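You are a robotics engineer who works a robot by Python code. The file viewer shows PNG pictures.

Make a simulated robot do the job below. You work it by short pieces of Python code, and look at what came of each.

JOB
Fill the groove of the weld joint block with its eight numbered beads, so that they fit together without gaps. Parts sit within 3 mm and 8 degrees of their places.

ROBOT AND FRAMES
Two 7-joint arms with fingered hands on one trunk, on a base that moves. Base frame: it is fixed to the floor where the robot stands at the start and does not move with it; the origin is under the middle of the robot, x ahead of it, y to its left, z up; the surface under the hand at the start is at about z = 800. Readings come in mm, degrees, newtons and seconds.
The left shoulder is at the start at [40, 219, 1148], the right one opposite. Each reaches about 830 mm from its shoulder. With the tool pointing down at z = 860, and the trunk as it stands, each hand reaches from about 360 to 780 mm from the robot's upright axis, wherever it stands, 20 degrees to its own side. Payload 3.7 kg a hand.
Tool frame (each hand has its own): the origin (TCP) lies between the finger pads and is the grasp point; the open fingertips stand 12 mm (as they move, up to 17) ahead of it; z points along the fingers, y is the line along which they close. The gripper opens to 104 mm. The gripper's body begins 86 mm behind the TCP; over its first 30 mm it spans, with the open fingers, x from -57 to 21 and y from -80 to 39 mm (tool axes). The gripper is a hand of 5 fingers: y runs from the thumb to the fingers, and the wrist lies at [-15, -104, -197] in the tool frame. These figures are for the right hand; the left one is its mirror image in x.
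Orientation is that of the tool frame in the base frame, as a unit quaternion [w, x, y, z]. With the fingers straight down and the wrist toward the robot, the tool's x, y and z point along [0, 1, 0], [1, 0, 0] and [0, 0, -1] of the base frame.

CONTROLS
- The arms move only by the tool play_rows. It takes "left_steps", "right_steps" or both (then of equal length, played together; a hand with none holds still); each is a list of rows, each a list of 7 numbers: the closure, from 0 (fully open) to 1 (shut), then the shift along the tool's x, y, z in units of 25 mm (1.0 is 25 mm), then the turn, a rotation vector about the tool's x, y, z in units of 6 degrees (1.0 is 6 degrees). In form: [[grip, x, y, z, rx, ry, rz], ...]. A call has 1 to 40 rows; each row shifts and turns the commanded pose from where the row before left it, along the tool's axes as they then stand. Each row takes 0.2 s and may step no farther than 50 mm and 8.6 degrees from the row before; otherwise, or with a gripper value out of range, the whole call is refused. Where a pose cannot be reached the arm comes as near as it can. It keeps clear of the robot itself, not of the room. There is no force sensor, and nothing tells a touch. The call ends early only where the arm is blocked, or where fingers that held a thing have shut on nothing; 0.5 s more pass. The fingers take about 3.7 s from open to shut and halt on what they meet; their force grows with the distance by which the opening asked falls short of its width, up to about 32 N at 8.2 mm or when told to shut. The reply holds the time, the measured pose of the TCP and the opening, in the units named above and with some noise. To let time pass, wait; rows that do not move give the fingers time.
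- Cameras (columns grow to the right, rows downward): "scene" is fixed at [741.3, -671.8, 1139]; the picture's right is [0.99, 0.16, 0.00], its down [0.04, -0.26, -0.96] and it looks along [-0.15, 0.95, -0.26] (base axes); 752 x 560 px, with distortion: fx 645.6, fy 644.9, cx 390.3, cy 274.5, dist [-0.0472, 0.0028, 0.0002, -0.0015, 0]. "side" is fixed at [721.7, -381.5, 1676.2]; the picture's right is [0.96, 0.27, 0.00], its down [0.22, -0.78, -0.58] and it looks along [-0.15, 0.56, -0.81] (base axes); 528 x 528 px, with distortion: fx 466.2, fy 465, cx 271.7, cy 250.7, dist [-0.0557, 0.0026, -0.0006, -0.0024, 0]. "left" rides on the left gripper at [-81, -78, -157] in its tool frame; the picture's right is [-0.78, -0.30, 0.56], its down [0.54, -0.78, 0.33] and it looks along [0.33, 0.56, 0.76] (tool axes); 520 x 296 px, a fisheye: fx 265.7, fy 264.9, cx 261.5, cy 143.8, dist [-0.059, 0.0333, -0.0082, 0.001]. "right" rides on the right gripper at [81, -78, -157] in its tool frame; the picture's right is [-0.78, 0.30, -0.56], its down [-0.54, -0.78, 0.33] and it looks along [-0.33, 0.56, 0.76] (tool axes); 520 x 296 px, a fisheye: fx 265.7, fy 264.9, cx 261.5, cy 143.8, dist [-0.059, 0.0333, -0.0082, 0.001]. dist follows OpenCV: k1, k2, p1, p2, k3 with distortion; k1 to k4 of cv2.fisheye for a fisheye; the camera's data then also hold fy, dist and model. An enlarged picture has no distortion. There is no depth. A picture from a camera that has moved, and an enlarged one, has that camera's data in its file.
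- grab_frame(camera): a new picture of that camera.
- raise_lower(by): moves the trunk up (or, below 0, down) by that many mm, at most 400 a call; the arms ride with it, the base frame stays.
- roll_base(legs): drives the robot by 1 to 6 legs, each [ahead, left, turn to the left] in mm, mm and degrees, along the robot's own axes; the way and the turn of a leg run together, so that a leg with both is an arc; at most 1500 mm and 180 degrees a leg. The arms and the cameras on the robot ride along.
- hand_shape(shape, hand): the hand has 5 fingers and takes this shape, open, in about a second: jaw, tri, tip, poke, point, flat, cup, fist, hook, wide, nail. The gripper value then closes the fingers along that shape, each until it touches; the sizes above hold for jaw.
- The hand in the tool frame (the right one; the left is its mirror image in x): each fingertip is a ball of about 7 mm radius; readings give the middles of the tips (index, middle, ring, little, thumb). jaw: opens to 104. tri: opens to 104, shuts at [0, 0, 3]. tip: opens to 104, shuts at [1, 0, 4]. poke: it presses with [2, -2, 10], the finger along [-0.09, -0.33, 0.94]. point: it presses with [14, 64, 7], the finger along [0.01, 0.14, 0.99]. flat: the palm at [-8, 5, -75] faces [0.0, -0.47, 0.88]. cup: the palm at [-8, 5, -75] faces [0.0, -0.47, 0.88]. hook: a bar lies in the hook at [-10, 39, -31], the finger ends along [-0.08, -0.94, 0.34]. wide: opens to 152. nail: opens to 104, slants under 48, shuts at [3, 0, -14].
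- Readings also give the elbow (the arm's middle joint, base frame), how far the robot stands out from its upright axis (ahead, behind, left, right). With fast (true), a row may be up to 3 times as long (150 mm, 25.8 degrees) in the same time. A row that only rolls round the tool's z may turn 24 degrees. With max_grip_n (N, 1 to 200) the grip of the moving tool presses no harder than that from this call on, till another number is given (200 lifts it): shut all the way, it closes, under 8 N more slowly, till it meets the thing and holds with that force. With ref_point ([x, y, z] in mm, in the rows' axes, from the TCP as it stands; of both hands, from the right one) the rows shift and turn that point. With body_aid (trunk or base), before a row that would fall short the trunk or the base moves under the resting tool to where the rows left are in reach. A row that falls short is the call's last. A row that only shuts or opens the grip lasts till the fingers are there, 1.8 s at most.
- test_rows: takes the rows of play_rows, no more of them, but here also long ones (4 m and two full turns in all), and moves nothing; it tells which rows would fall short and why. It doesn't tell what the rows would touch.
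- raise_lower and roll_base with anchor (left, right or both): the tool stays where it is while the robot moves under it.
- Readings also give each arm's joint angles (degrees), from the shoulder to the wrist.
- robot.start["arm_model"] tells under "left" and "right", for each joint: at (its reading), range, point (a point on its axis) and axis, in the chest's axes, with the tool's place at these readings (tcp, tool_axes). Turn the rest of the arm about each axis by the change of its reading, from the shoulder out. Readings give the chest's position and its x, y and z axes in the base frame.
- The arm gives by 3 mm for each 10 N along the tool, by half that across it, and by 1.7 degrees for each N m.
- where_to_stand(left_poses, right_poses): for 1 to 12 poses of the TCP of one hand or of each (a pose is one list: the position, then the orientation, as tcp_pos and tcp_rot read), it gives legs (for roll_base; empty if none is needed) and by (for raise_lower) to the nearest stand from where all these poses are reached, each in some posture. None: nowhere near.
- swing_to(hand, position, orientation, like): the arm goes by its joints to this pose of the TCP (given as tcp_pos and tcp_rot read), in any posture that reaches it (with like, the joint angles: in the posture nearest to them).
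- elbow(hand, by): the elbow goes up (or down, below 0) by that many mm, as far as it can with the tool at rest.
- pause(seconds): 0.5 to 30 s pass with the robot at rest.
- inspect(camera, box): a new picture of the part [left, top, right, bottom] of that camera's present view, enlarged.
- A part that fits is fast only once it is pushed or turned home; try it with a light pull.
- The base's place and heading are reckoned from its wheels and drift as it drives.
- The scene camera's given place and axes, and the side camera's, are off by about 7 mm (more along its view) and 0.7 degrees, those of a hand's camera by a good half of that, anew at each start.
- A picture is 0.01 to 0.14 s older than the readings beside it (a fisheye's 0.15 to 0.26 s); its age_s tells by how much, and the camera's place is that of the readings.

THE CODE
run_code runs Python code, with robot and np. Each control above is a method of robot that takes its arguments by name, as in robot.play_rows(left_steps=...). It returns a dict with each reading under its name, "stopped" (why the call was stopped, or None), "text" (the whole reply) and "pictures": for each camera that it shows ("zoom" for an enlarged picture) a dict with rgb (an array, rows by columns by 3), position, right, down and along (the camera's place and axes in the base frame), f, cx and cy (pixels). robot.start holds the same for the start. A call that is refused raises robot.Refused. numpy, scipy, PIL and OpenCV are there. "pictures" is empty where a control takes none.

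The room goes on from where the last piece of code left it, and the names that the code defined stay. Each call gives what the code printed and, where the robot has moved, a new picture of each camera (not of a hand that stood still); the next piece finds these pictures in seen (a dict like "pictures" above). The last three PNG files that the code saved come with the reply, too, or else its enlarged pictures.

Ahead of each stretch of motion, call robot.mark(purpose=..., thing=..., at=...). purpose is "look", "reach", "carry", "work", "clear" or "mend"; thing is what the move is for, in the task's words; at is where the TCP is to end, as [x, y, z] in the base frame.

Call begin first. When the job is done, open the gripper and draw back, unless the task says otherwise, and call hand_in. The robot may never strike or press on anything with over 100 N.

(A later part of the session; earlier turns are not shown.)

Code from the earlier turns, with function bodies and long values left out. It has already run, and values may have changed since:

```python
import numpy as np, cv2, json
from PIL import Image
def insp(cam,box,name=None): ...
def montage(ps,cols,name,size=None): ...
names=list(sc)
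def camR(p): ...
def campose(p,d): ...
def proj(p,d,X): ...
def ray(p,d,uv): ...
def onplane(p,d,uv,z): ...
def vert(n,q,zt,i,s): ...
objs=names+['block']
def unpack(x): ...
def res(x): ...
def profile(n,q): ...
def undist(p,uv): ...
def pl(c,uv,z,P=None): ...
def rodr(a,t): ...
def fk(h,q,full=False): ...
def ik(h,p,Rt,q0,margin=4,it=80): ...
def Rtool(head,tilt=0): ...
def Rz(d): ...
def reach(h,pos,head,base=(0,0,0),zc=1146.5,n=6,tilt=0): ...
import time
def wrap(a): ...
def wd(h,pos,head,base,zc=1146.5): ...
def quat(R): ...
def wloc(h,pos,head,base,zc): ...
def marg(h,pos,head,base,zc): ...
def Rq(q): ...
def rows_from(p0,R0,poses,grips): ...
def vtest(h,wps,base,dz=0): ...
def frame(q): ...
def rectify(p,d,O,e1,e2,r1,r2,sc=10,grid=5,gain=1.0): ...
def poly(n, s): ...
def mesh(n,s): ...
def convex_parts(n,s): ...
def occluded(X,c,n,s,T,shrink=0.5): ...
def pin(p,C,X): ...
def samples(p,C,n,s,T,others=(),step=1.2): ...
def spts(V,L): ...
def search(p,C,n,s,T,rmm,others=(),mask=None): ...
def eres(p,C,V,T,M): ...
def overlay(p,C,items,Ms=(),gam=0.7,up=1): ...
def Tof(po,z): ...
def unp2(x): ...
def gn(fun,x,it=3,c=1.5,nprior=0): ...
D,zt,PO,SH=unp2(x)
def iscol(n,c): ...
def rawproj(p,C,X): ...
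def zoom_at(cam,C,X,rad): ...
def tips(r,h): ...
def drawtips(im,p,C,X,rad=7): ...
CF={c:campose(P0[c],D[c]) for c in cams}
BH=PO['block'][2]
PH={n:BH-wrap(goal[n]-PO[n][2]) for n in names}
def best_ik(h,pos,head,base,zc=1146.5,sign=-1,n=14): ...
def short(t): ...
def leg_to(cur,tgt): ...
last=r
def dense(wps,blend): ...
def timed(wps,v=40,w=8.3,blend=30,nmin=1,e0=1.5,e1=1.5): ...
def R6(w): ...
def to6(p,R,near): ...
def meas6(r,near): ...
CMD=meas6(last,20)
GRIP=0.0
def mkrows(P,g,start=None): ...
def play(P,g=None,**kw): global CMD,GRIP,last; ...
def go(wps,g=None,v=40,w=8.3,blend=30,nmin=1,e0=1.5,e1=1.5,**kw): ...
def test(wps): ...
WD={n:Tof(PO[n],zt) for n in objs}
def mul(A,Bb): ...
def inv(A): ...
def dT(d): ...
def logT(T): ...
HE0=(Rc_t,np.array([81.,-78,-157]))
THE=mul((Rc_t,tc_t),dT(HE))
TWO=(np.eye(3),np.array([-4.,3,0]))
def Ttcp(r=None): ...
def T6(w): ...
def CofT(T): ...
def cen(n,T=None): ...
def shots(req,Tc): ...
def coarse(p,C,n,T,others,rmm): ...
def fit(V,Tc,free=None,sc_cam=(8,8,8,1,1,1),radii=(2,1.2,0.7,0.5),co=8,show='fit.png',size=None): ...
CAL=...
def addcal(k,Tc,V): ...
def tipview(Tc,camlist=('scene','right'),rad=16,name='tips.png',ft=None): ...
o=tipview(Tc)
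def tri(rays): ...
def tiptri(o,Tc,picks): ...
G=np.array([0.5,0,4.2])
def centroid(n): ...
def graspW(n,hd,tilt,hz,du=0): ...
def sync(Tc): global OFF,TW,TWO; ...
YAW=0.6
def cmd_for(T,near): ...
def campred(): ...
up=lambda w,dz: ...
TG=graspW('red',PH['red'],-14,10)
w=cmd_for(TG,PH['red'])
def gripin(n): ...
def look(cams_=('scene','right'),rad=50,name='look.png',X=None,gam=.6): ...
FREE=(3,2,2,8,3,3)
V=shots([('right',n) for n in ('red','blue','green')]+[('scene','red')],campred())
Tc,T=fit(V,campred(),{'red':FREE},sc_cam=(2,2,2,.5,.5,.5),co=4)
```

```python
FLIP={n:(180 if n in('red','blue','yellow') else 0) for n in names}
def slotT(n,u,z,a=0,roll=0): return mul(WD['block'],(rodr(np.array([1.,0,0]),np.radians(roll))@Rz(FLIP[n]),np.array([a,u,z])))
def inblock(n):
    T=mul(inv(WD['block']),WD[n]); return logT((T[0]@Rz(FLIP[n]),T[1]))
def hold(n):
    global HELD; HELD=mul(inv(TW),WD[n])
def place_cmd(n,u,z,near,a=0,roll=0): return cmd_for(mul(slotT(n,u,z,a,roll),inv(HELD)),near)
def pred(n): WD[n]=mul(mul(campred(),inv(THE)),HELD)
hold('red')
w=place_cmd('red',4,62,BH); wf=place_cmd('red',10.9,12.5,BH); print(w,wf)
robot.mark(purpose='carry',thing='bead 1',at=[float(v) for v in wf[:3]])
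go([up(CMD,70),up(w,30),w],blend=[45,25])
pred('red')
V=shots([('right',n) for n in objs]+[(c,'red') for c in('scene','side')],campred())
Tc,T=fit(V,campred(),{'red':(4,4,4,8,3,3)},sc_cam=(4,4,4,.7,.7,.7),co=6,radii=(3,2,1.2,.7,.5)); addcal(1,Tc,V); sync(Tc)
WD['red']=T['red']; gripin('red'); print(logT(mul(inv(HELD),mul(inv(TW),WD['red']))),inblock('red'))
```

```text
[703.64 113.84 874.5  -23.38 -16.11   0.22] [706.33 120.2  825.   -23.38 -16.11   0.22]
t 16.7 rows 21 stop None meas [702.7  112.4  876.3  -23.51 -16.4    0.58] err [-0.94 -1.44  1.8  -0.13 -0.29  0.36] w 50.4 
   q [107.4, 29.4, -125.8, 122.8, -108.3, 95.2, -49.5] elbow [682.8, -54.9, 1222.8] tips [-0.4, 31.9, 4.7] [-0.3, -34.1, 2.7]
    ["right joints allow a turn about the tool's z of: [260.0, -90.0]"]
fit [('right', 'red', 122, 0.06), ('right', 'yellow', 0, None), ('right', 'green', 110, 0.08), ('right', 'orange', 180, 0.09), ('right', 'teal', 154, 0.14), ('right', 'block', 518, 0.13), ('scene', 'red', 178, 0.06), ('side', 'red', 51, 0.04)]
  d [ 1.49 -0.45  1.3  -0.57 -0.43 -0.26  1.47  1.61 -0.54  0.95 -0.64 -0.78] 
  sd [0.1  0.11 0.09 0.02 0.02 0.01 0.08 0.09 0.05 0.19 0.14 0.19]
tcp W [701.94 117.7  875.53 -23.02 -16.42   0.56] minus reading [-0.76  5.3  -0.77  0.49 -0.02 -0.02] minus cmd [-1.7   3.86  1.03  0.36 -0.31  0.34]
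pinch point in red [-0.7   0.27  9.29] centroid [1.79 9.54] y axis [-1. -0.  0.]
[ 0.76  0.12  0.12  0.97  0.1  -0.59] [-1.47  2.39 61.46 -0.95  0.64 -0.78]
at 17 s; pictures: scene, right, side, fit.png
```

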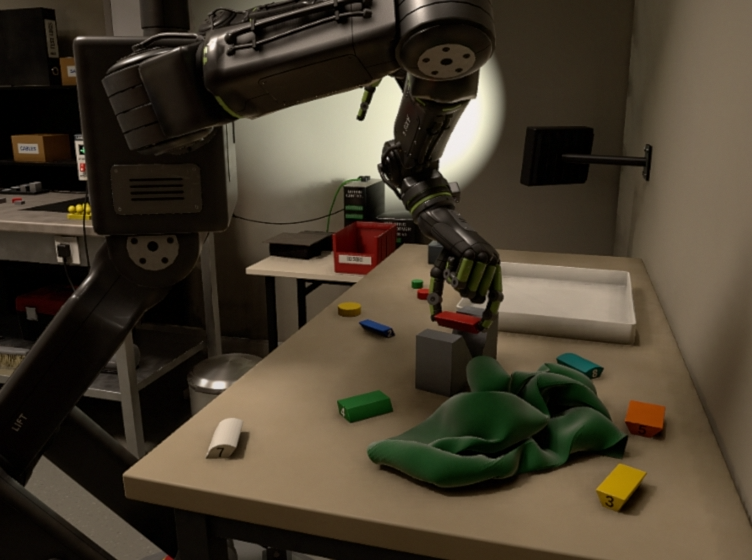

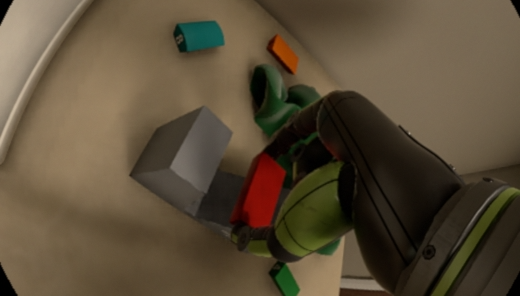

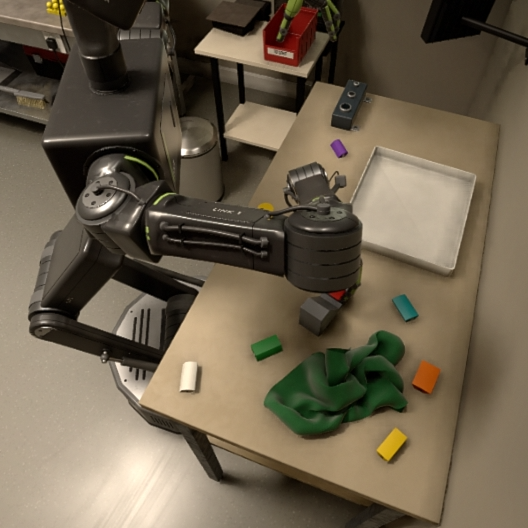

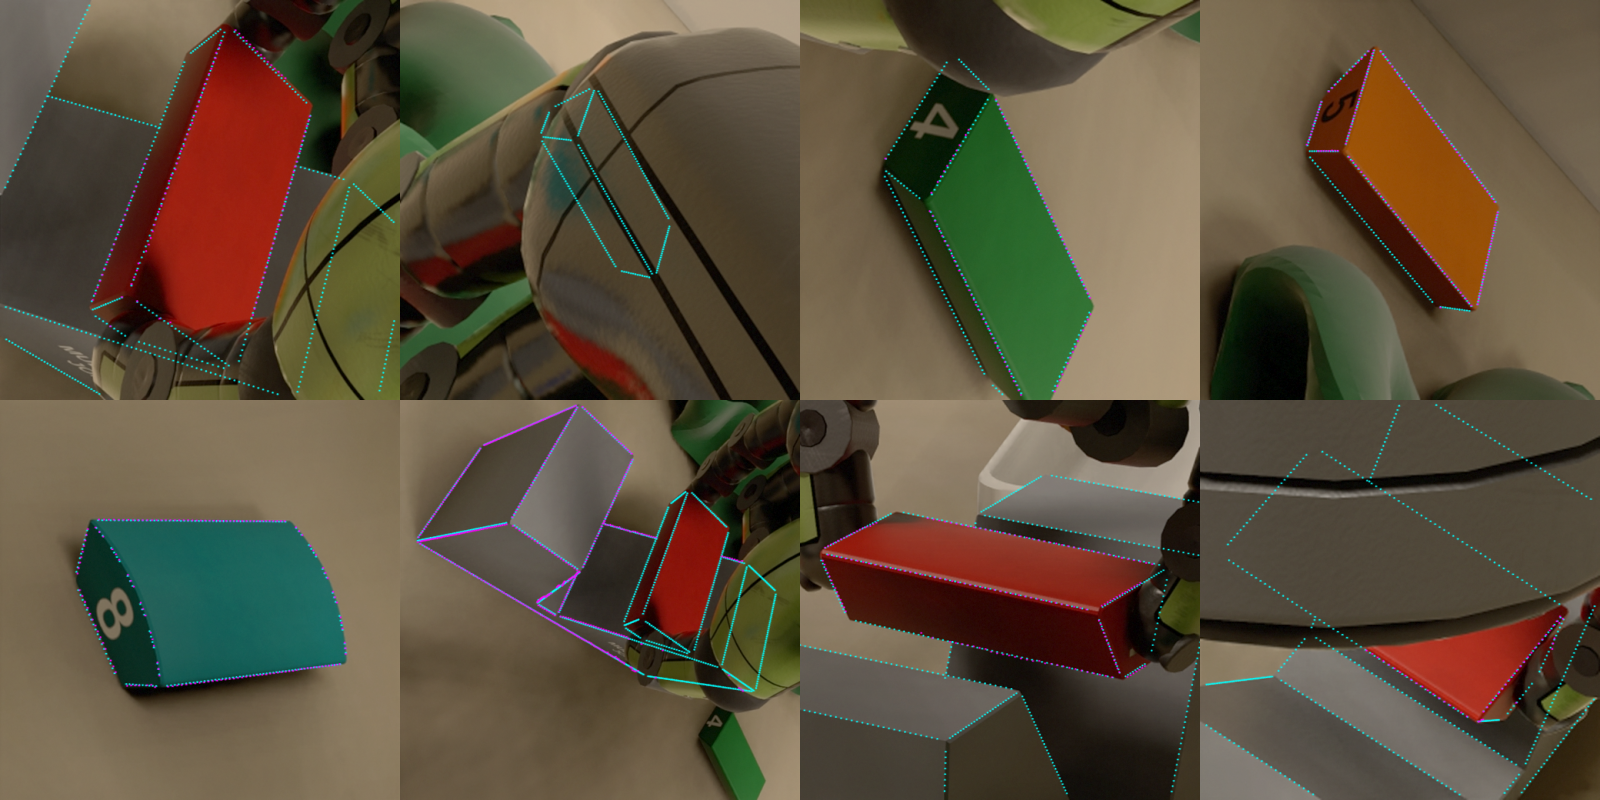

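```python
hold('red')
w=place_cmd('red',10.2,17,BH)
go([w],v=14)
def measure(n,extra=(),fixed=('scene','side'),pri=(.5,.5,.5,3,1,1),show='fit.png',blockfree=False,co=0):
    global Tc
    pred(n)
    V=shots([('right',m) for m in (n,'block',*extra)]+[(c,n) for c in fixed]+([('scene','block')] if blockfree else []),campred())
    # camera first, from the things that stand still
    Tc,T=fit([v for v in V if v[1]!=n],campred(),{'block':(1,1,.01,.01,.01,1)} if blockfree else None,sc_cam=(2,2,2,.4,.4,.4),co=co,radii=(3,2,1.2,.7),show=None)
    WD['block']=T['block']; WD[n]=mul(mul(Tc,inv(THE)),HELD)
    Tc,T=fit(V,Tc,{n:pri},sc_cam=(1,1,1,.3,.3,.3),co=0,radii=(1.5,1,.6,.5),show=show); sync(Tc); WD[n]=T[n]
    print('slip',logT(mul(inv(HELD),mul(inv(TW),WD[n]))),'OFF',OFF,'\n',n,'in block (a,u,z,roll,pitch,yaw)',inblock(n))
measure('red',('green','orange','teal'))
look(('scene','side','right'),60,X=TW[1]+[0,0,25])
```

```text
t 18.1 rows 5 stop None meas [707.9  119.   831.3  -22.59 -15.36  -0.25] err [ 0.08 -1.32  1.24  0.01 -0.2   0.16] w 50.4 
   q [101.3, 26.9, -128.6, 119.3, -115.0, 92.4, -46.6] elbow [688.8, -41.1, 1191.3] tips [-0.4, 31.9, 4.7] [-0.3, -34.1, 2.7]
    ["right joints allow a turn about the tool's z of: [250.0, -80.0]"]
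fit [('right', 'block', 460, 0.11), ('right', 'green', 106, 0.05), ('right', 'orange', 171, 0.09), ('right', 'teal', 152, 0.11)]
  d [ 0.28 -0.47  0.06  0.16 -0.09  0.07] 
  sd [0.07 0.08 0.07 0.02 0.02 0.01]
fit [('right', 'red', 69, 0.12), ('right', 'block', 463, 0.11), ('right', 'green', 97, 0.05), ('right', 'orange', 171, 0.1), ('right', 'teal', 151, 0.11), ('scene', 'red', 43, 0.09), ('side', 'red', 82, 0.04)]
  d [-0.01  0.04 -0.01  0.01  0.   -0.   -0.25  0.27 -0.34  0.06  0.27  0.08] 
  sd [0.08 0.08 0.07 0.02 0.02 0.01 0.11 0.11 0.09 0.31 0.25 0.21]
slip [-0.27  0.26 -0.34  0.06  0.27  0.08] OFF [-0.8   4.09  1.09  0.45 -0.16  0.26] 
 red in block (a,u,z,roll,pitch,yaw) [ 1.12 10.51 16.72  0.09 -0.35  0.17]
at 18 s; pictures: scene, right, side, fit.png, look.png
```

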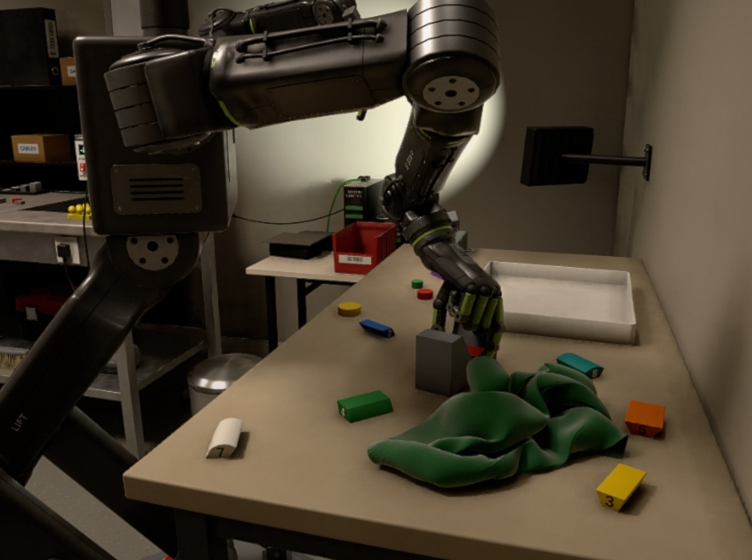

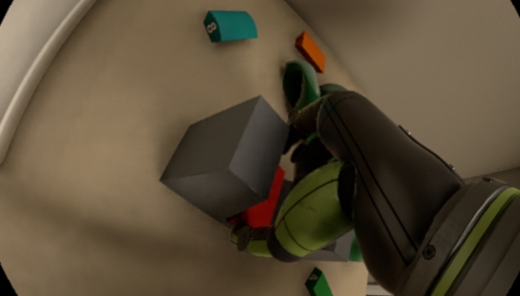

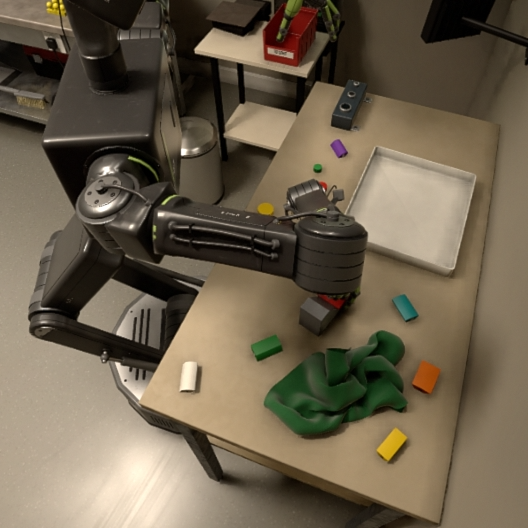

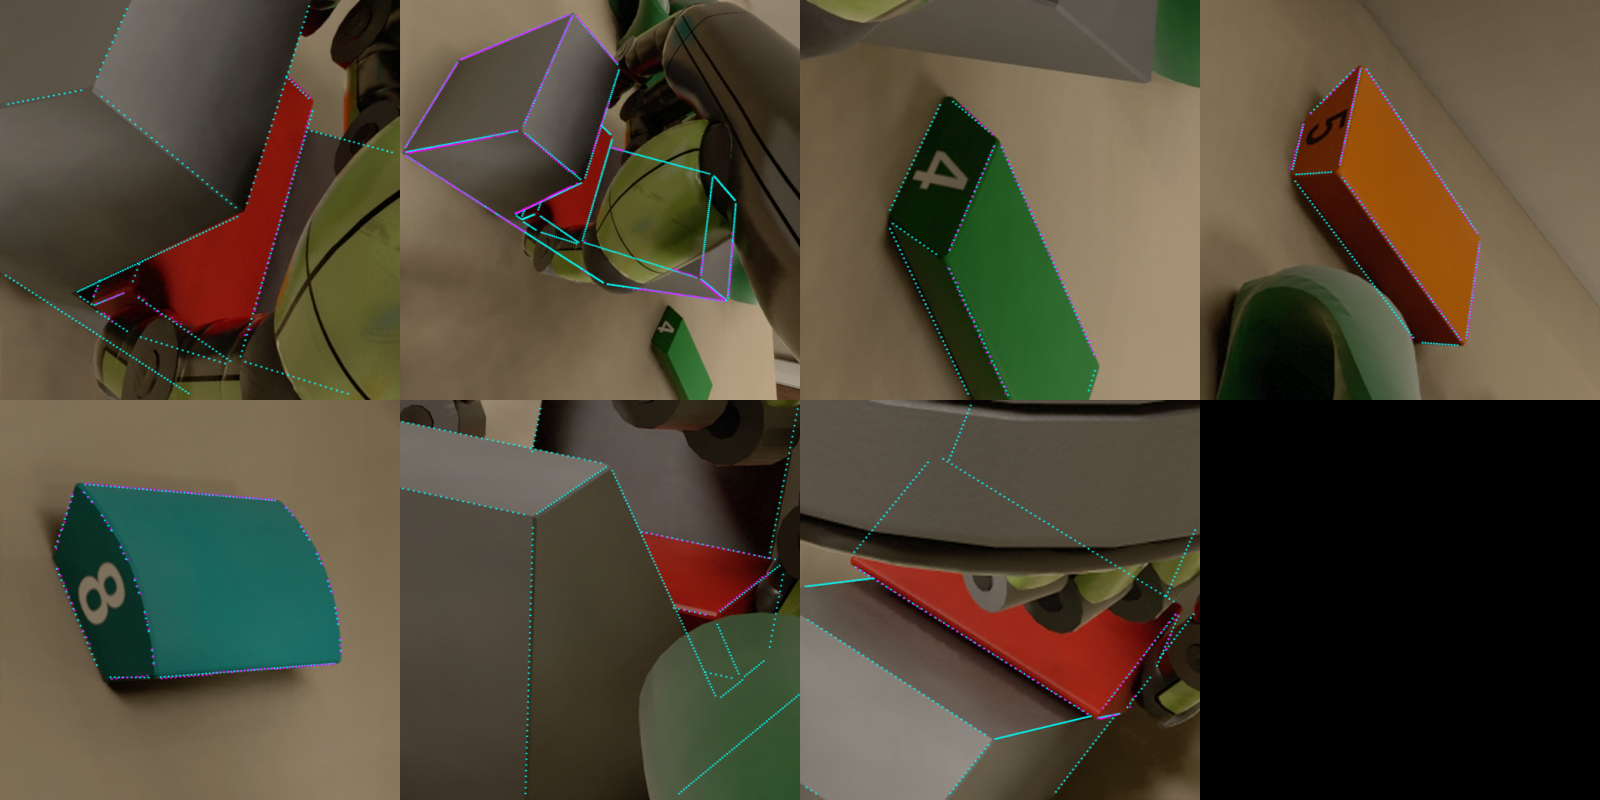

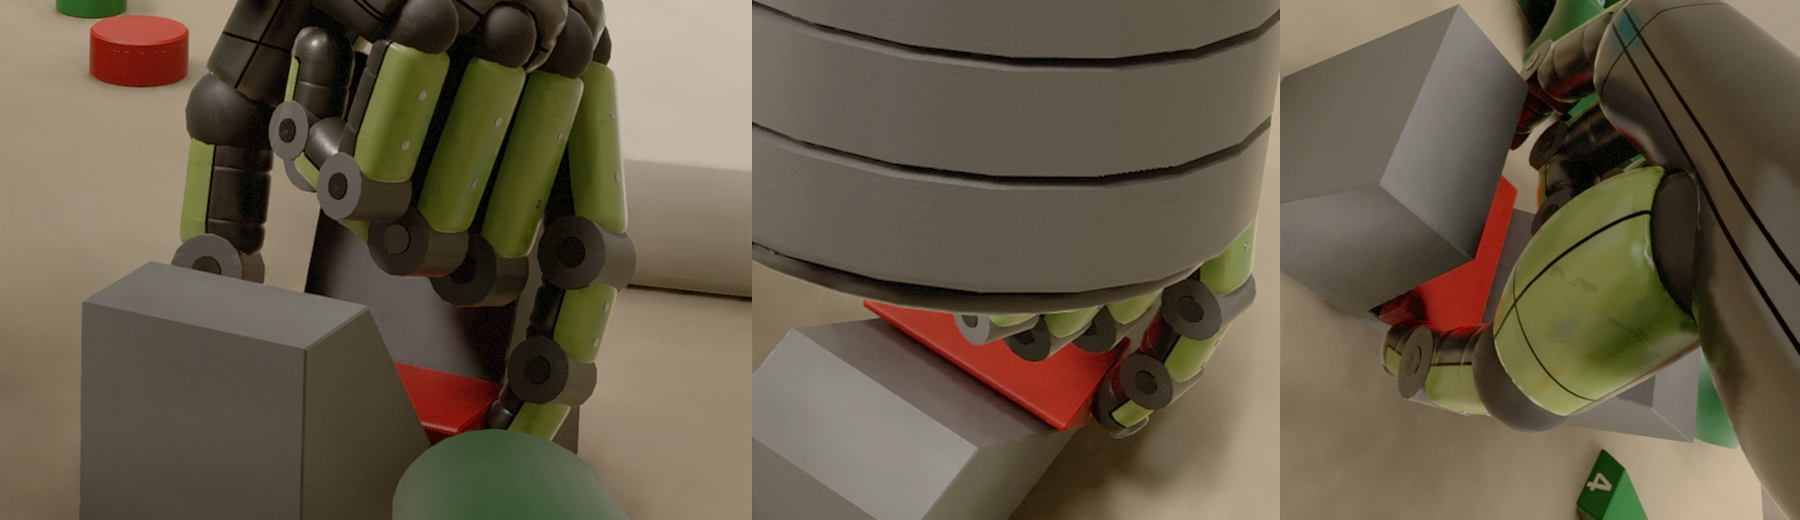

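```python
hold('red')
go([place_cmd('red',10.9,12.0,BH)],v=3)
measure('red',('green','orange','teal'),show=None)
```

```text
t 18.9 rows 3 stop None meas [706.9  119.9  825.8  -22.61 -15.39  -0.09] err [-0.13 -1.2   0.46  0.16 -0.14 -0.03] w 50.0 
   q [100.6, 26.4, -128.7, 118.9, -115.3, 92.3, -46.2] elbow [691.7, -36.5, 1188.0] tips [-0.4, 31.9, 4.7] [-0.3, -34.1, 2.7]
    ["right joints allow a turn about the tool's z of: [250.0, -80.0]"]
fit [('right', 'block', 446, 0.1), ('right', 'green', 106, 0.07), ('right', 'orange', 173, 0.1), ('right', 'teal', 150, 0.1)]
  d [ 1.04  1.83 -1.27  0.39  0.06  0.1 ] 
  sd [0.07 0.08 0.07 0.02 0.02 0.01]
fit [('right', 'red', 73, 0.05), ('right', 'block', 451, 0.12), ('right', 'green', 98, 0.06), ('right', 'orange', 171, 0.1), ('right', 'teal', 149, 0.09), ('scene', 'red', 27, 0.15), ('side', 'red', 85, 0.1)]
  d [-0.02  0.05 -0.02  0.01  0.   -0.   -0.07  0.32 -0.4   1.75 -0.51 -0.02] 
  sd [0.07 0.09 0.07 0.02 0.02 0.01 0.13 0.12 0.1  0.36 0.26 0.22]
slip [-0.1   0.31 -0.39  1.75 -0.52 -0.03] OFF [-1.64  3.88  2.52  0.67 -0.03 -0.07] 
 red in block (a,u,z,roll,pitch,yaw) [-0.51 10.11 13.03 -1.62  0.19  0.18]
at 19 s; pictures: scene, right, side, 162_zoom.png, 163_zoom.png, 164_zoom.png
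```

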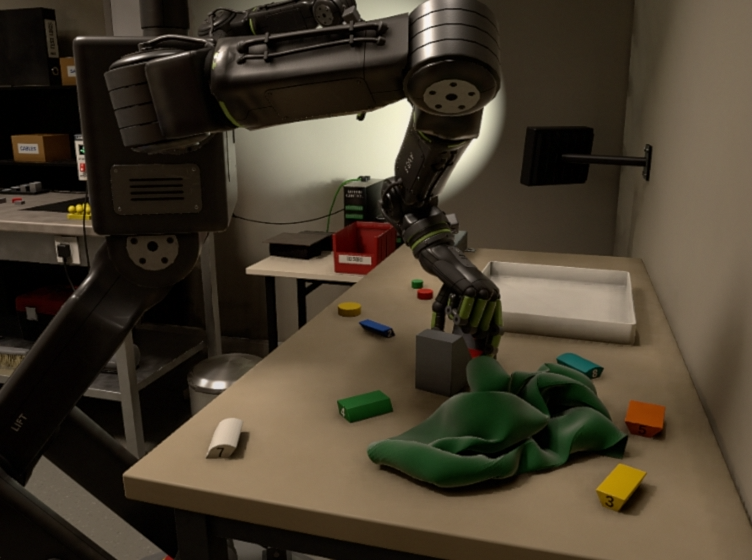

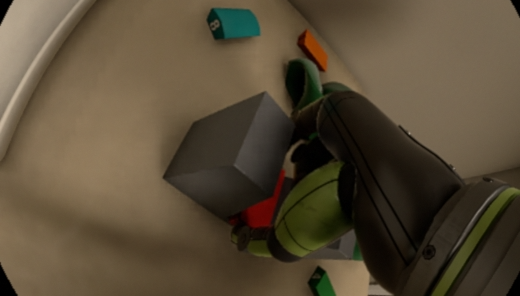

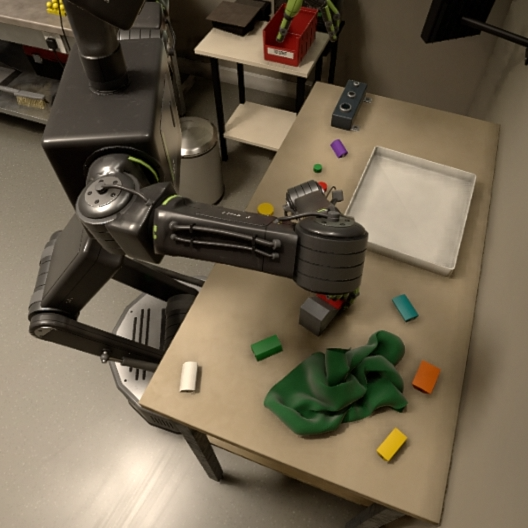

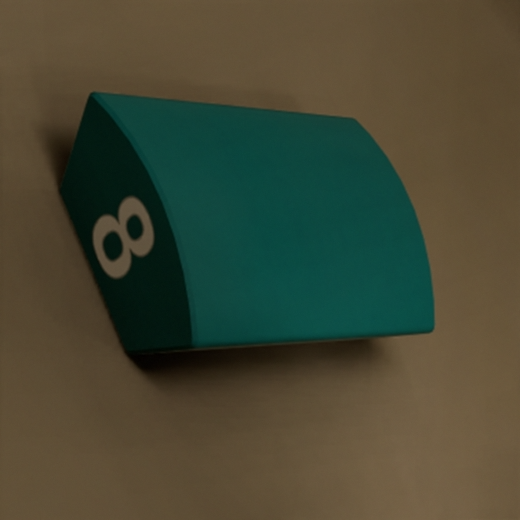

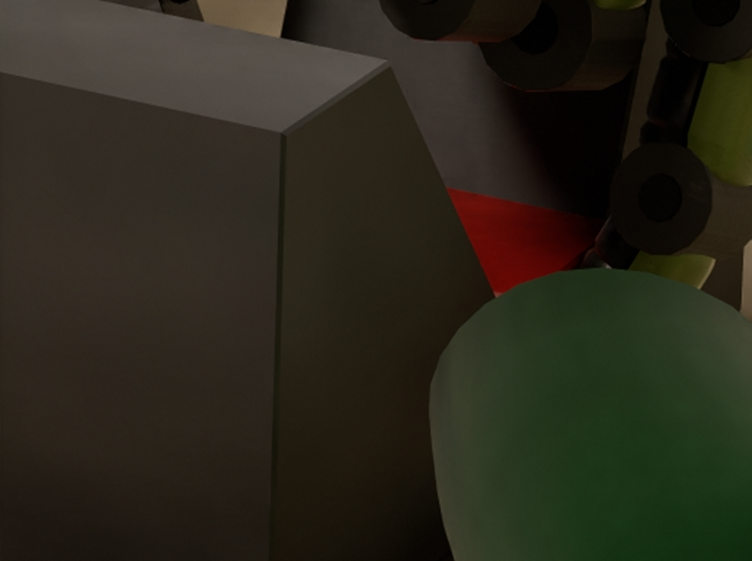

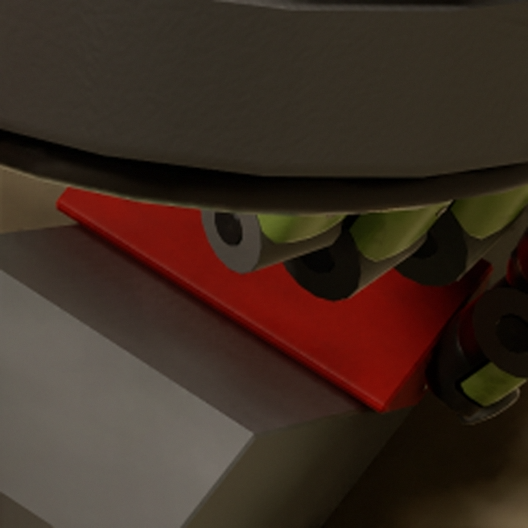

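```python
F=lambda w:[float(v) for v in w[:3]]
def release(n,g=0.26):
    robot.mark(purpose='clear',thing=n,at=[float(CMD[0]),float(CMD[1]),900.]); play([CMD],g)
release('bead 1')
TG=graspW('blue',PH['blue'],-10,8.7); w=cmd_for(TG,PH['blue'])
robot.mark(purpose='reach',thing='bead 2',at=F(w))
top=CMD.copy(); top[2]=915
go([top,up(w,85),up(w,35)],blend=[25,40])
V=shots([('right',n) for n in objs]+[(c,'red') for c in('scene','side')],campred())
Tc,T=fit(V,campred(),{'red':(2,2,2,3,2,2)},sc_cam=(4,4,4,.7,.7,.7),co=6,radii=(3,2,1.2,.7,.5)); addcal(1,Tc,V); sync(Tc)
WD['red']=T['red']; print(inblock('red')); gripin('blue')
```

```text
t 20.2 rows 1 stop None meas [707.   120.1  826.1  -22.61 -15.39  -0.09] err [-0.03 -1.    0.76  0.16 -0.14 -0.03] w 80.3 
   q [100.6, 26.4, -128.7, 118.9, -115.3, 92.3, -46.2] elbow [691.7, -36.5, 1188.0] tips [0.1, 46.1, 5.3] [0.5, -47.0, 3.5]
    ["right joints allow a turn about the tool's z of: [250.0, -80.0]"]
t 22.5 rows 9 stop None meas [570.4  245.1  848.   -37.71 -10.11   0.23] err [-0.48  0.51  1.98 -0.06 -0.15  0.17] w 80.4 
   q [96.8, -1.6, -115.1, 112.8, -91.0, 101.8, -12.7] elbow [668.7, 116.7, 1176.2] tips [0.1, 46.1, 5.3] [0.5, -47.0, 3.5]
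    ["right joints allow a turn about the tool's z of: [220.0, -130.0]"]
fit [('right', 'red', 105, 0.05), ('right', 'blue', 149, 0.17), ('right', 'yellow', 10, 0.06), ('right', 'green', 0, None), ('right', 'orange', 177, 0.11), ('right', 'white', 38, 0.21), ('right', 'block', 607, 0.14), ('scene', 'red', 32, 0.11), ('side', 'red', 141, 0.03)]
  d [-1.99 -3.49 -2.02 -0.45 -0.03  0.09  0.17 -1.03 -1.05 -2.64  0.27 -0.01] 
  sd [0.09 0.1  0.13 0.02 0.02 0.01 0.09 0.08 0.07 0.27 0.17 0.17]
tcp W [569.87 250.18 849.16 -37.35 -10.06   0.28] minus reading [-0.53  5.08  1.16  0.37  0.05  0.05] minus cmd [-1.01  5.59  3.14  0.31 -0.1   0.22]
[-0.68 11.11 11.95  1.03 -0.07  0.18]
pinch point in blue [ 0.38  1.51 44.31] centroid [5.17 7.55] y axis [-1.    0.01 -0.  ]
at 23 s; pictures: scene, right, side, fit.png
```

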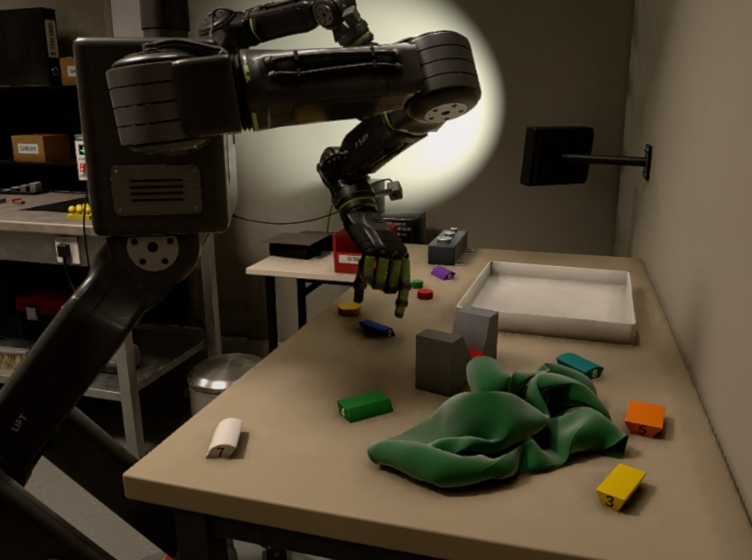

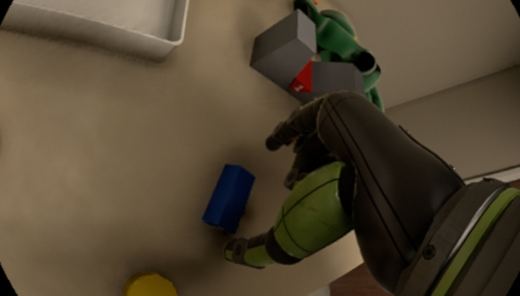

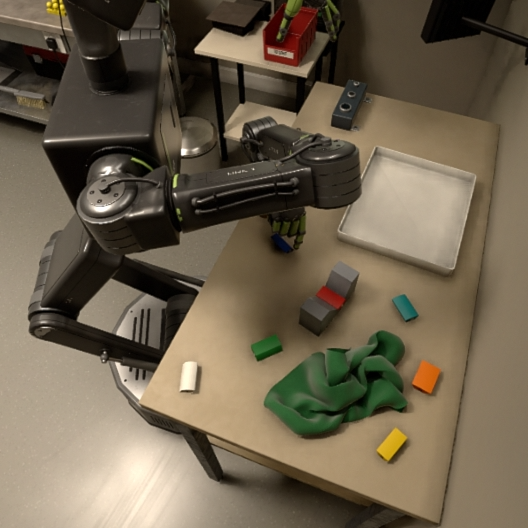

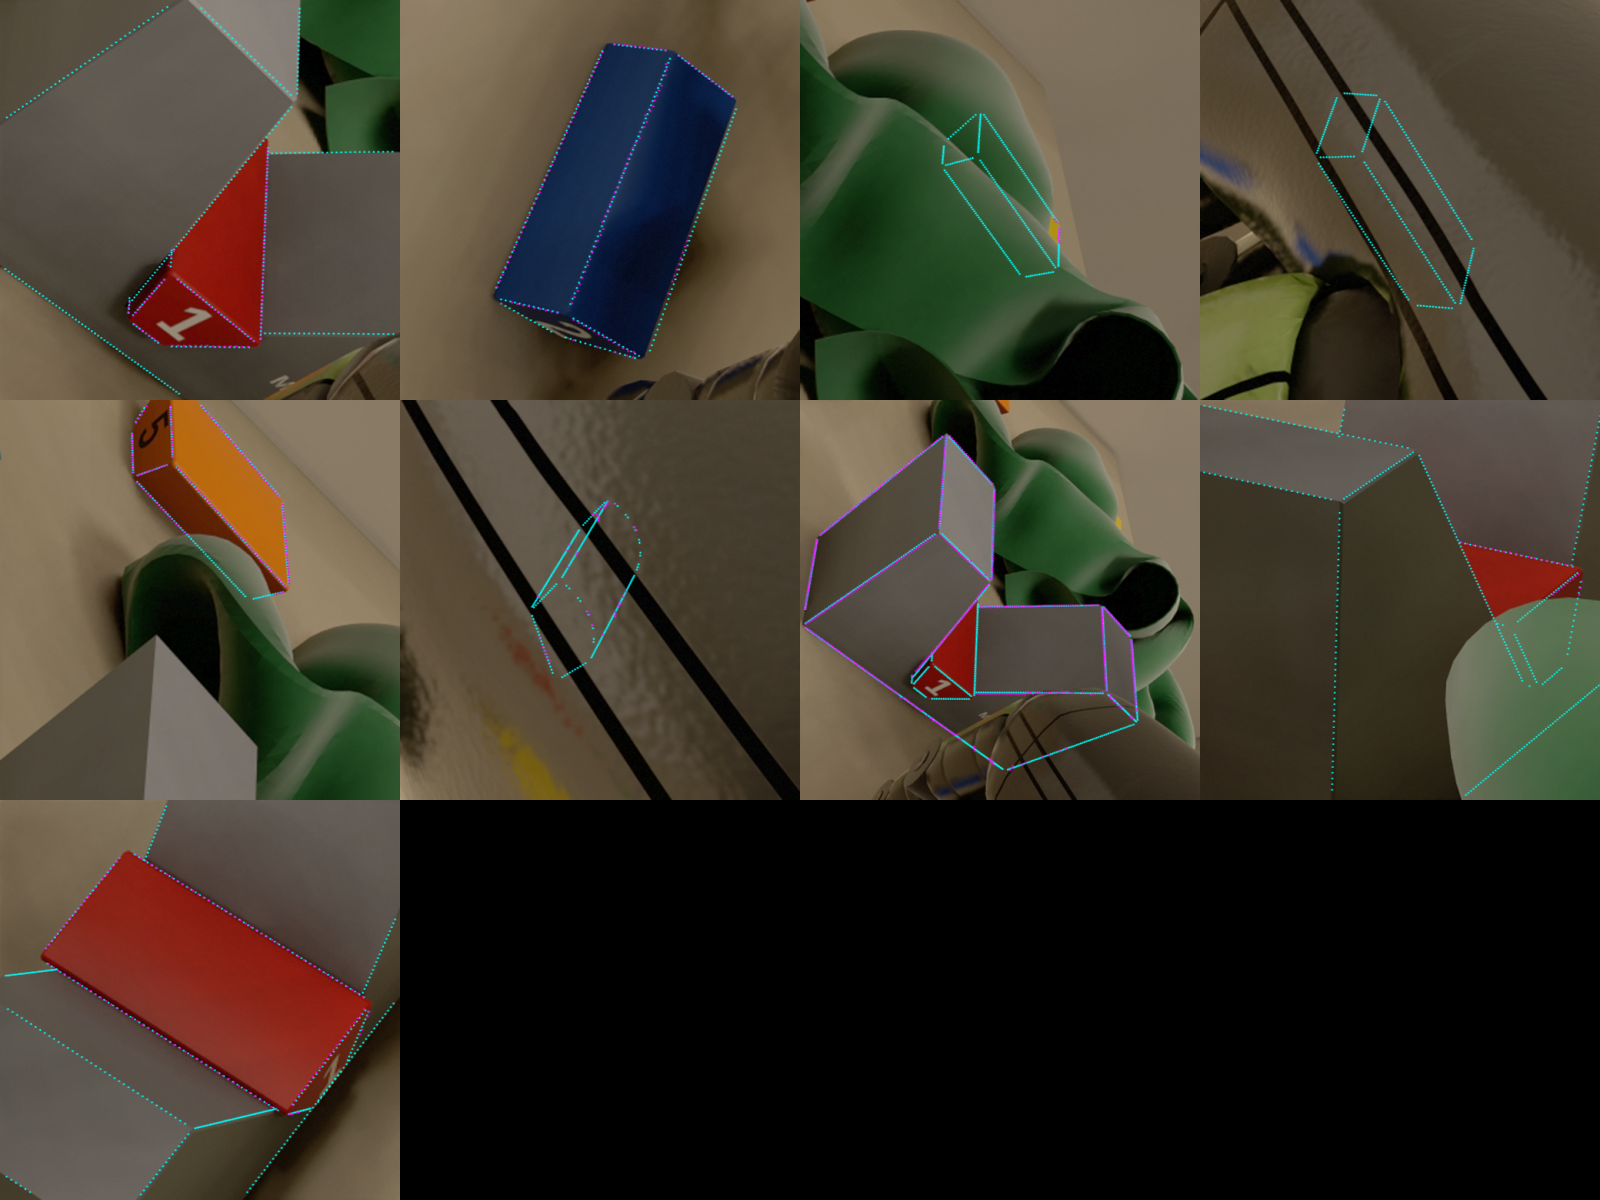

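```python
def loc(ns,free=None,fixed=(),co=0,show='fit.png',size=(260,260),s=3):
    global Tc
    V=shots([('right',n) for n in ns]+list(fixed),campred())
    Tc,T=fit(V,campred(),free,sc_cam=(s,s,s,.6,.6,.6),co=co,radii=(3,2,1.2,.7,.5),show=show,size=size); sync(Tc)
    for n in (free or {}): WD[n]=T[n]
    print('OFF',OFF,'W-reading',to6(TW[1],TW[0],CMD[3])-meas6(last,CMD[3])); return V
V=loc(('blue','red','block','orange')); gripin('blue')
```

```text
fit [('right', 'blue', 145, 0.12), ('right', 'red', 104, 0.05), ('right', 'block', 588, 0.13), ('right', 'orange', 176, 0.12)]
  d [-0.14 -0.06 -0.07 -0.02  0.03 -0.01] 
  sd [0.13 0.11 0.14 0.02 0.03 0.02]
OFF [-1.01  5.67  3.17  0.3  -0.13  0.22] W-reading [-0.53  5.16  1.2   0.36  0.02  0.05]
pinch point in blue [ 0.43  1.45 44.35] centroid [5.17 7.55] y axis [-1.    0.01 -0.  ]
at 23 s; pictures: fit.png
```

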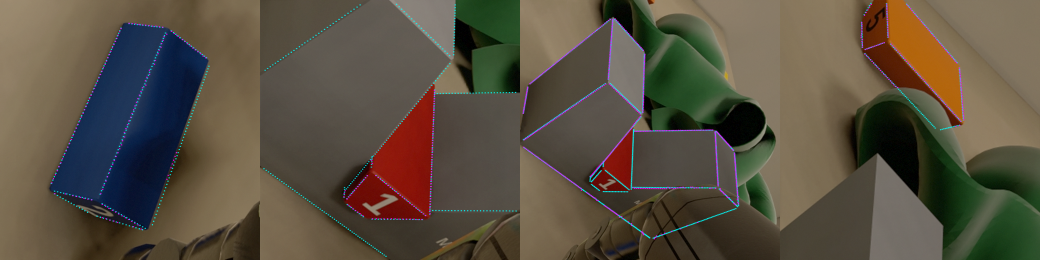

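```python
TG=graspW('blue',PH['blue'],-10,8.8,0.3); w=cmd_for(TG,PH['blue'])
go([up(w,15),w],v=14,blend=8); time.sleep(0.6)
V=loc(('blue','red','block'),show=None); gripin('blue'); look(('scene','right'))
```

```text
t 23.8 rows 4 stop None meas [567.2  241.   811.7  -37.07 -10.    -0.02] err [-1.55 -0.16  1.23  0.21 -0.14  0.2 ] w 80.4 
   q [89.4, -1.4, -116.8, 111.5, -97.8, 103.5, -11.5] elbow [668.5, 116.4, 1133.7] tips [0.1, 46.1, 5.3] [0.5, -47.0, 3.5]
    ["right joints allow a turn about the tool's z of: [210.0, -130.0]"]
fit [('right', 'blue', 158, 0.16), ('right', 'red', 105, 0.1), ('right', 'block', 602, 0.15)]
  d [ 1.48  2.5  -0.87 -0.16 -0.09 -0.23] 
  sd [0.14 0.31 0.21 0.07 0.03 0.02]
OFF [-4.3   5.37  4.03  0.37 -0.24  0.48] W-reading [-2.76  5.53  2.8   0.16 -0.1   0.28]
pinch point in blue [2.52 7.7  9.65] centroid [5.17 7.55] y axis [-1. -0. -0.]
at 24 s; pictures: scene, right, side, look.png
```

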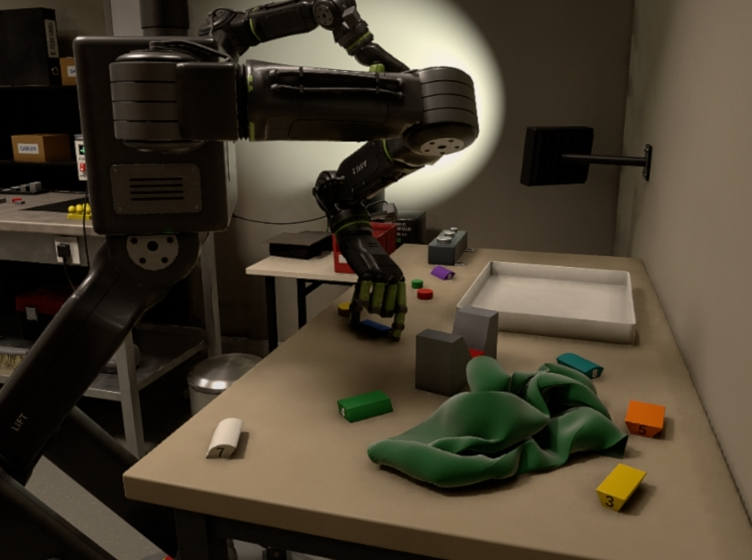

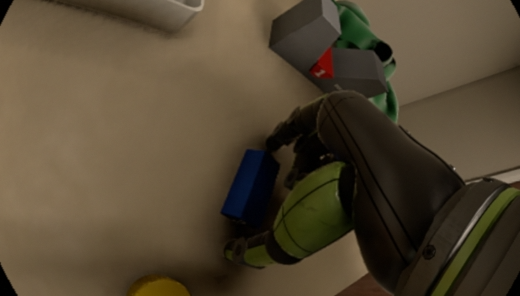

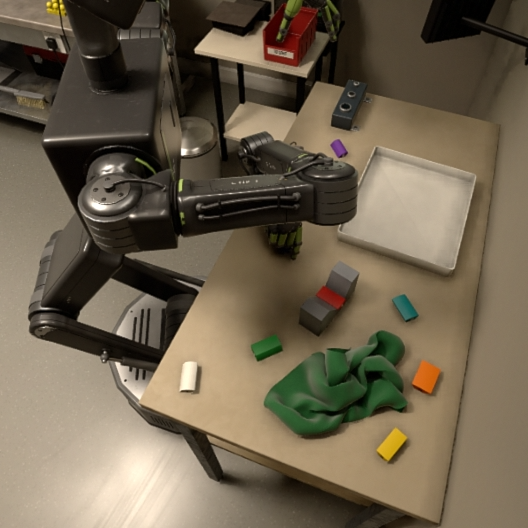

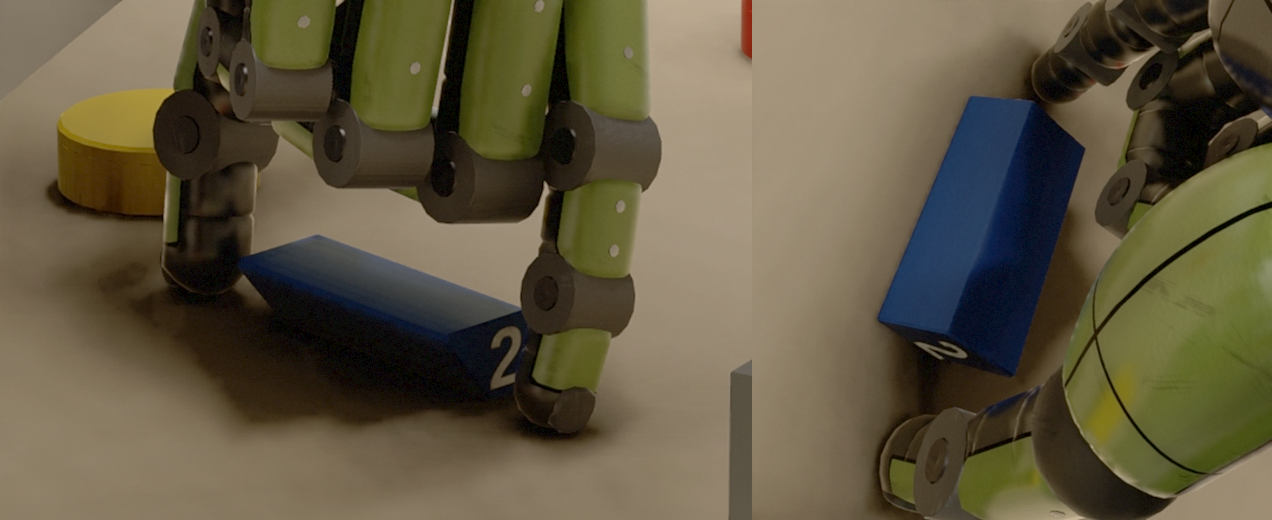

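```python
def grab(n,k=0.7):
    w=cmd_for(TG,CMD[3]); w2=CMD.copy(); w2[:3]+=k*(w-CMD)[:3]
    play([w2,w2],[GRIP+0.05,1.0],max_grip_n=8); time.sleep(0.5)
grab('blue')
V=loc(('blue','red','block'),{'blue':FREE},[('scene','blue')]); gripin('blue'); look()
```

```text
t 26.7 rows 2 stop None meas [570.3  241.9  811.4  -37.06  -9.95  -0.17] err [-0.78  0.58  1.52  0.22 -0.08  0.05] w 50.6 
   q [89.6, -1.1, -116.8, 111.1, -98.1, 103.3, -12.2] elbow [667.2, 116.1, 1136.6] tips [-0.2, 29.7, 4.3] [0.2, -36.1, 3.1]
    ["right joints allow a turn about the tool's z of: [210.0, -130.0]"]
fit [('right', 'blue', 156, 0.13), ('right', 'red', 104, 0.14), ('right', 'block', 615, 0.15), ('scene', 'blue', 54, 0.14)]
  d [-0.11 -2.27 -0.43 -0.08 -0.11  0.02  1.32 -1.01  0.83 -0.44  1.03  0.64] 
  sd [0.27 0.33 0.22 0.07 0.04 0.05 0.17 0.27 0.17 0.56 0.24 0.25]
OFF [-2.33  6.07  4.51  0.33 -0.17  0.58] W-reading [-1.55  5.49  2.99  0.1  -0.08  0.53]
pinch point in blue [-1.81  5.38  8.72] centroid [5.17 7.55] y axis [-1.    0.01 -0.02]
at 27 s; pictures: scene, right, side, fit.png, look.png
```

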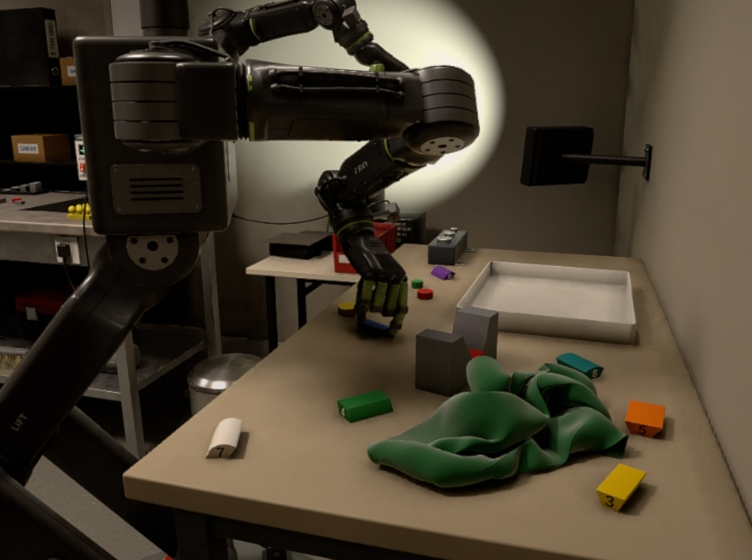

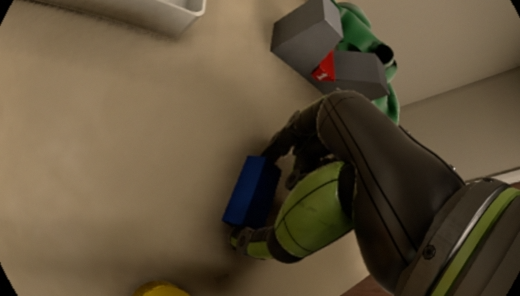

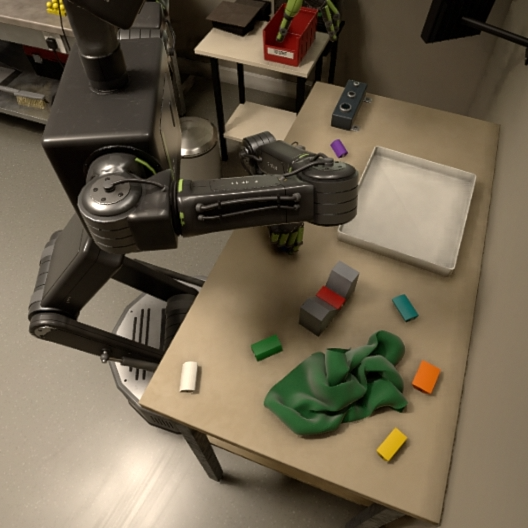

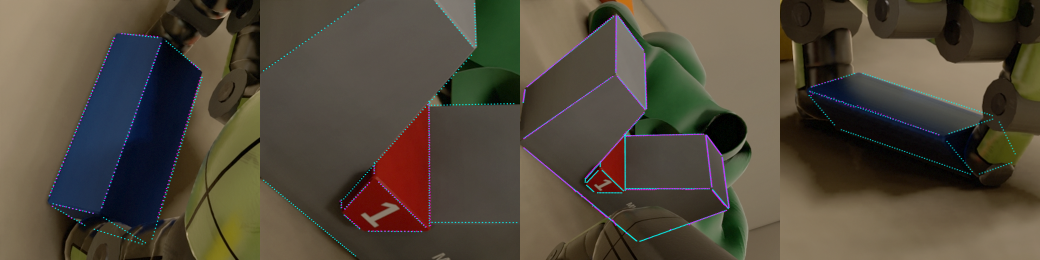

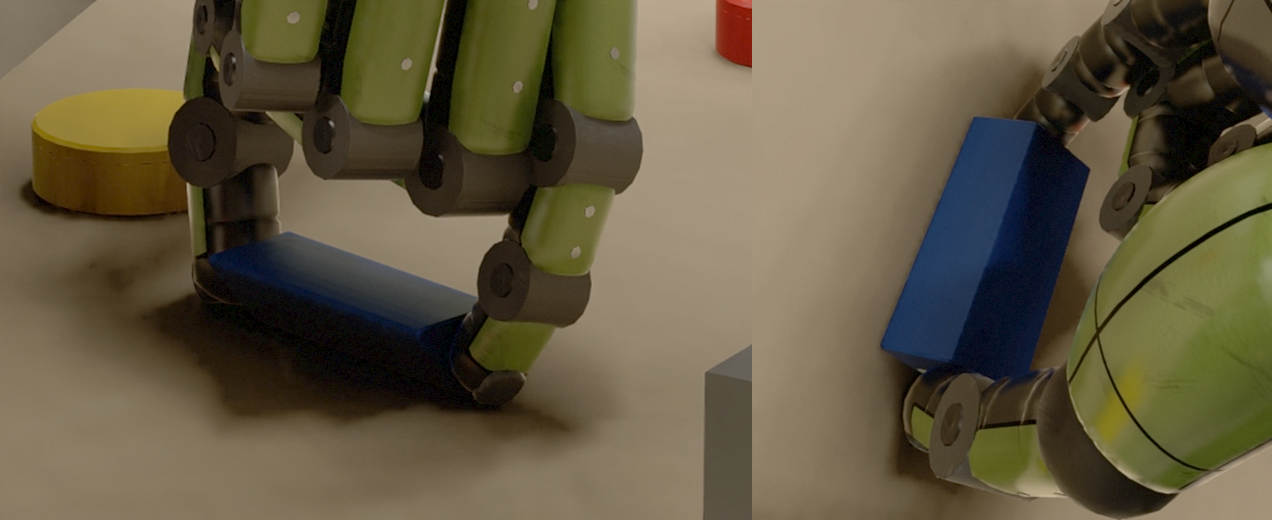

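```python
hold('blue')
OFFB=np.array([-1.2,4.0,1.2,0.45,-0.2,0.25])
def place_far(n,u,z,near,off): 
    T=mul(slotT(n,u,z),inv(HELD)); return to6(T[1],T[0],near)-off
def assume(off):
    global OFF,TW; OFF=off.copy(); TW=T6(CMD+OFF)
w=place_far('blue',2.5,40,BH,OFFB); wf=place_far('blue',0.4,28.5,BH,OFFB); print(w)
robot.mark(purpose='carry',thing='bead 2',at=F(wf))
top=w.copy(); top[2]=912
go([up(CMD,90),top,w],blend=[45,25],v=34,e1=3); time.sleep(0.6); assume(OFFB)
measure('blue',('green','orange','teal'),pri=(1,1,1,4,2,2),co=5)
```

```text
[703.37 107.57 852.37 -23.43 -10.28   1.14]
t 29.5 rows 12 stop None meas [703.5  108.5  852.   -23.46 -10.51   1.14] err [ 0.13  0.93 -0.37 -0.03 -0.23 -0.01] w 49.8 
   q [105.7, 32.4, -129.1, 125.5, -115.8, 90.1, -44.4] elbow [685.3, -73.2, 1207.0] tips [0.5, 30.5, 3.7] [-1.1, -36.0, 3.2]
    ["right joints allow a turn about the tool's z of: [260.0, -80.0]"]
fit [('right', 'block', 434, 0.12), ('right', 'green', 101, 0.1), ('right', 'orange', 185, 0.11), ('right', 'teal', 156, 0.13)]
  d [-1.94 -0.4  -2.06  0.18  0.08  0.09] 
  sd [0.09 0.09 0.09 0.02 0.02 0.01]
fit [('right', 'blue', 171, 0.07), ('right', 'block', 439, 0.12), ('right', 'green', 89, 0.05), ('right', 'orange', 182, 0.1), ('right', 'teal', 156, 0.08), ('scene', 'blue', 52, 0.06), ('side', 'blue', 0, None)]
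  d [-0.02  0.02 -0.08 -0.01  0.01 -0.01 -0.13 -0.49 -0.01 -0.28 -2.06 -0.13] 
  sd [0.09 0.1  0.09 0.02 0.02 0.01 0.11 0.1  0.07 0.42 0.22 0.21]
slip [-0.2  -0.48 -0.06 -0.29 -2.06 -0.12] OFF [-0.97  6.78  1.67  0.49 -0.17  0.04] 
 blue in block (a,u,z,roll,pitch,yaw) [-0.6   5.64 40.4   0.32  1.84 -0.08]
at 29 s; pictures: scene, right, side, fit.png
```

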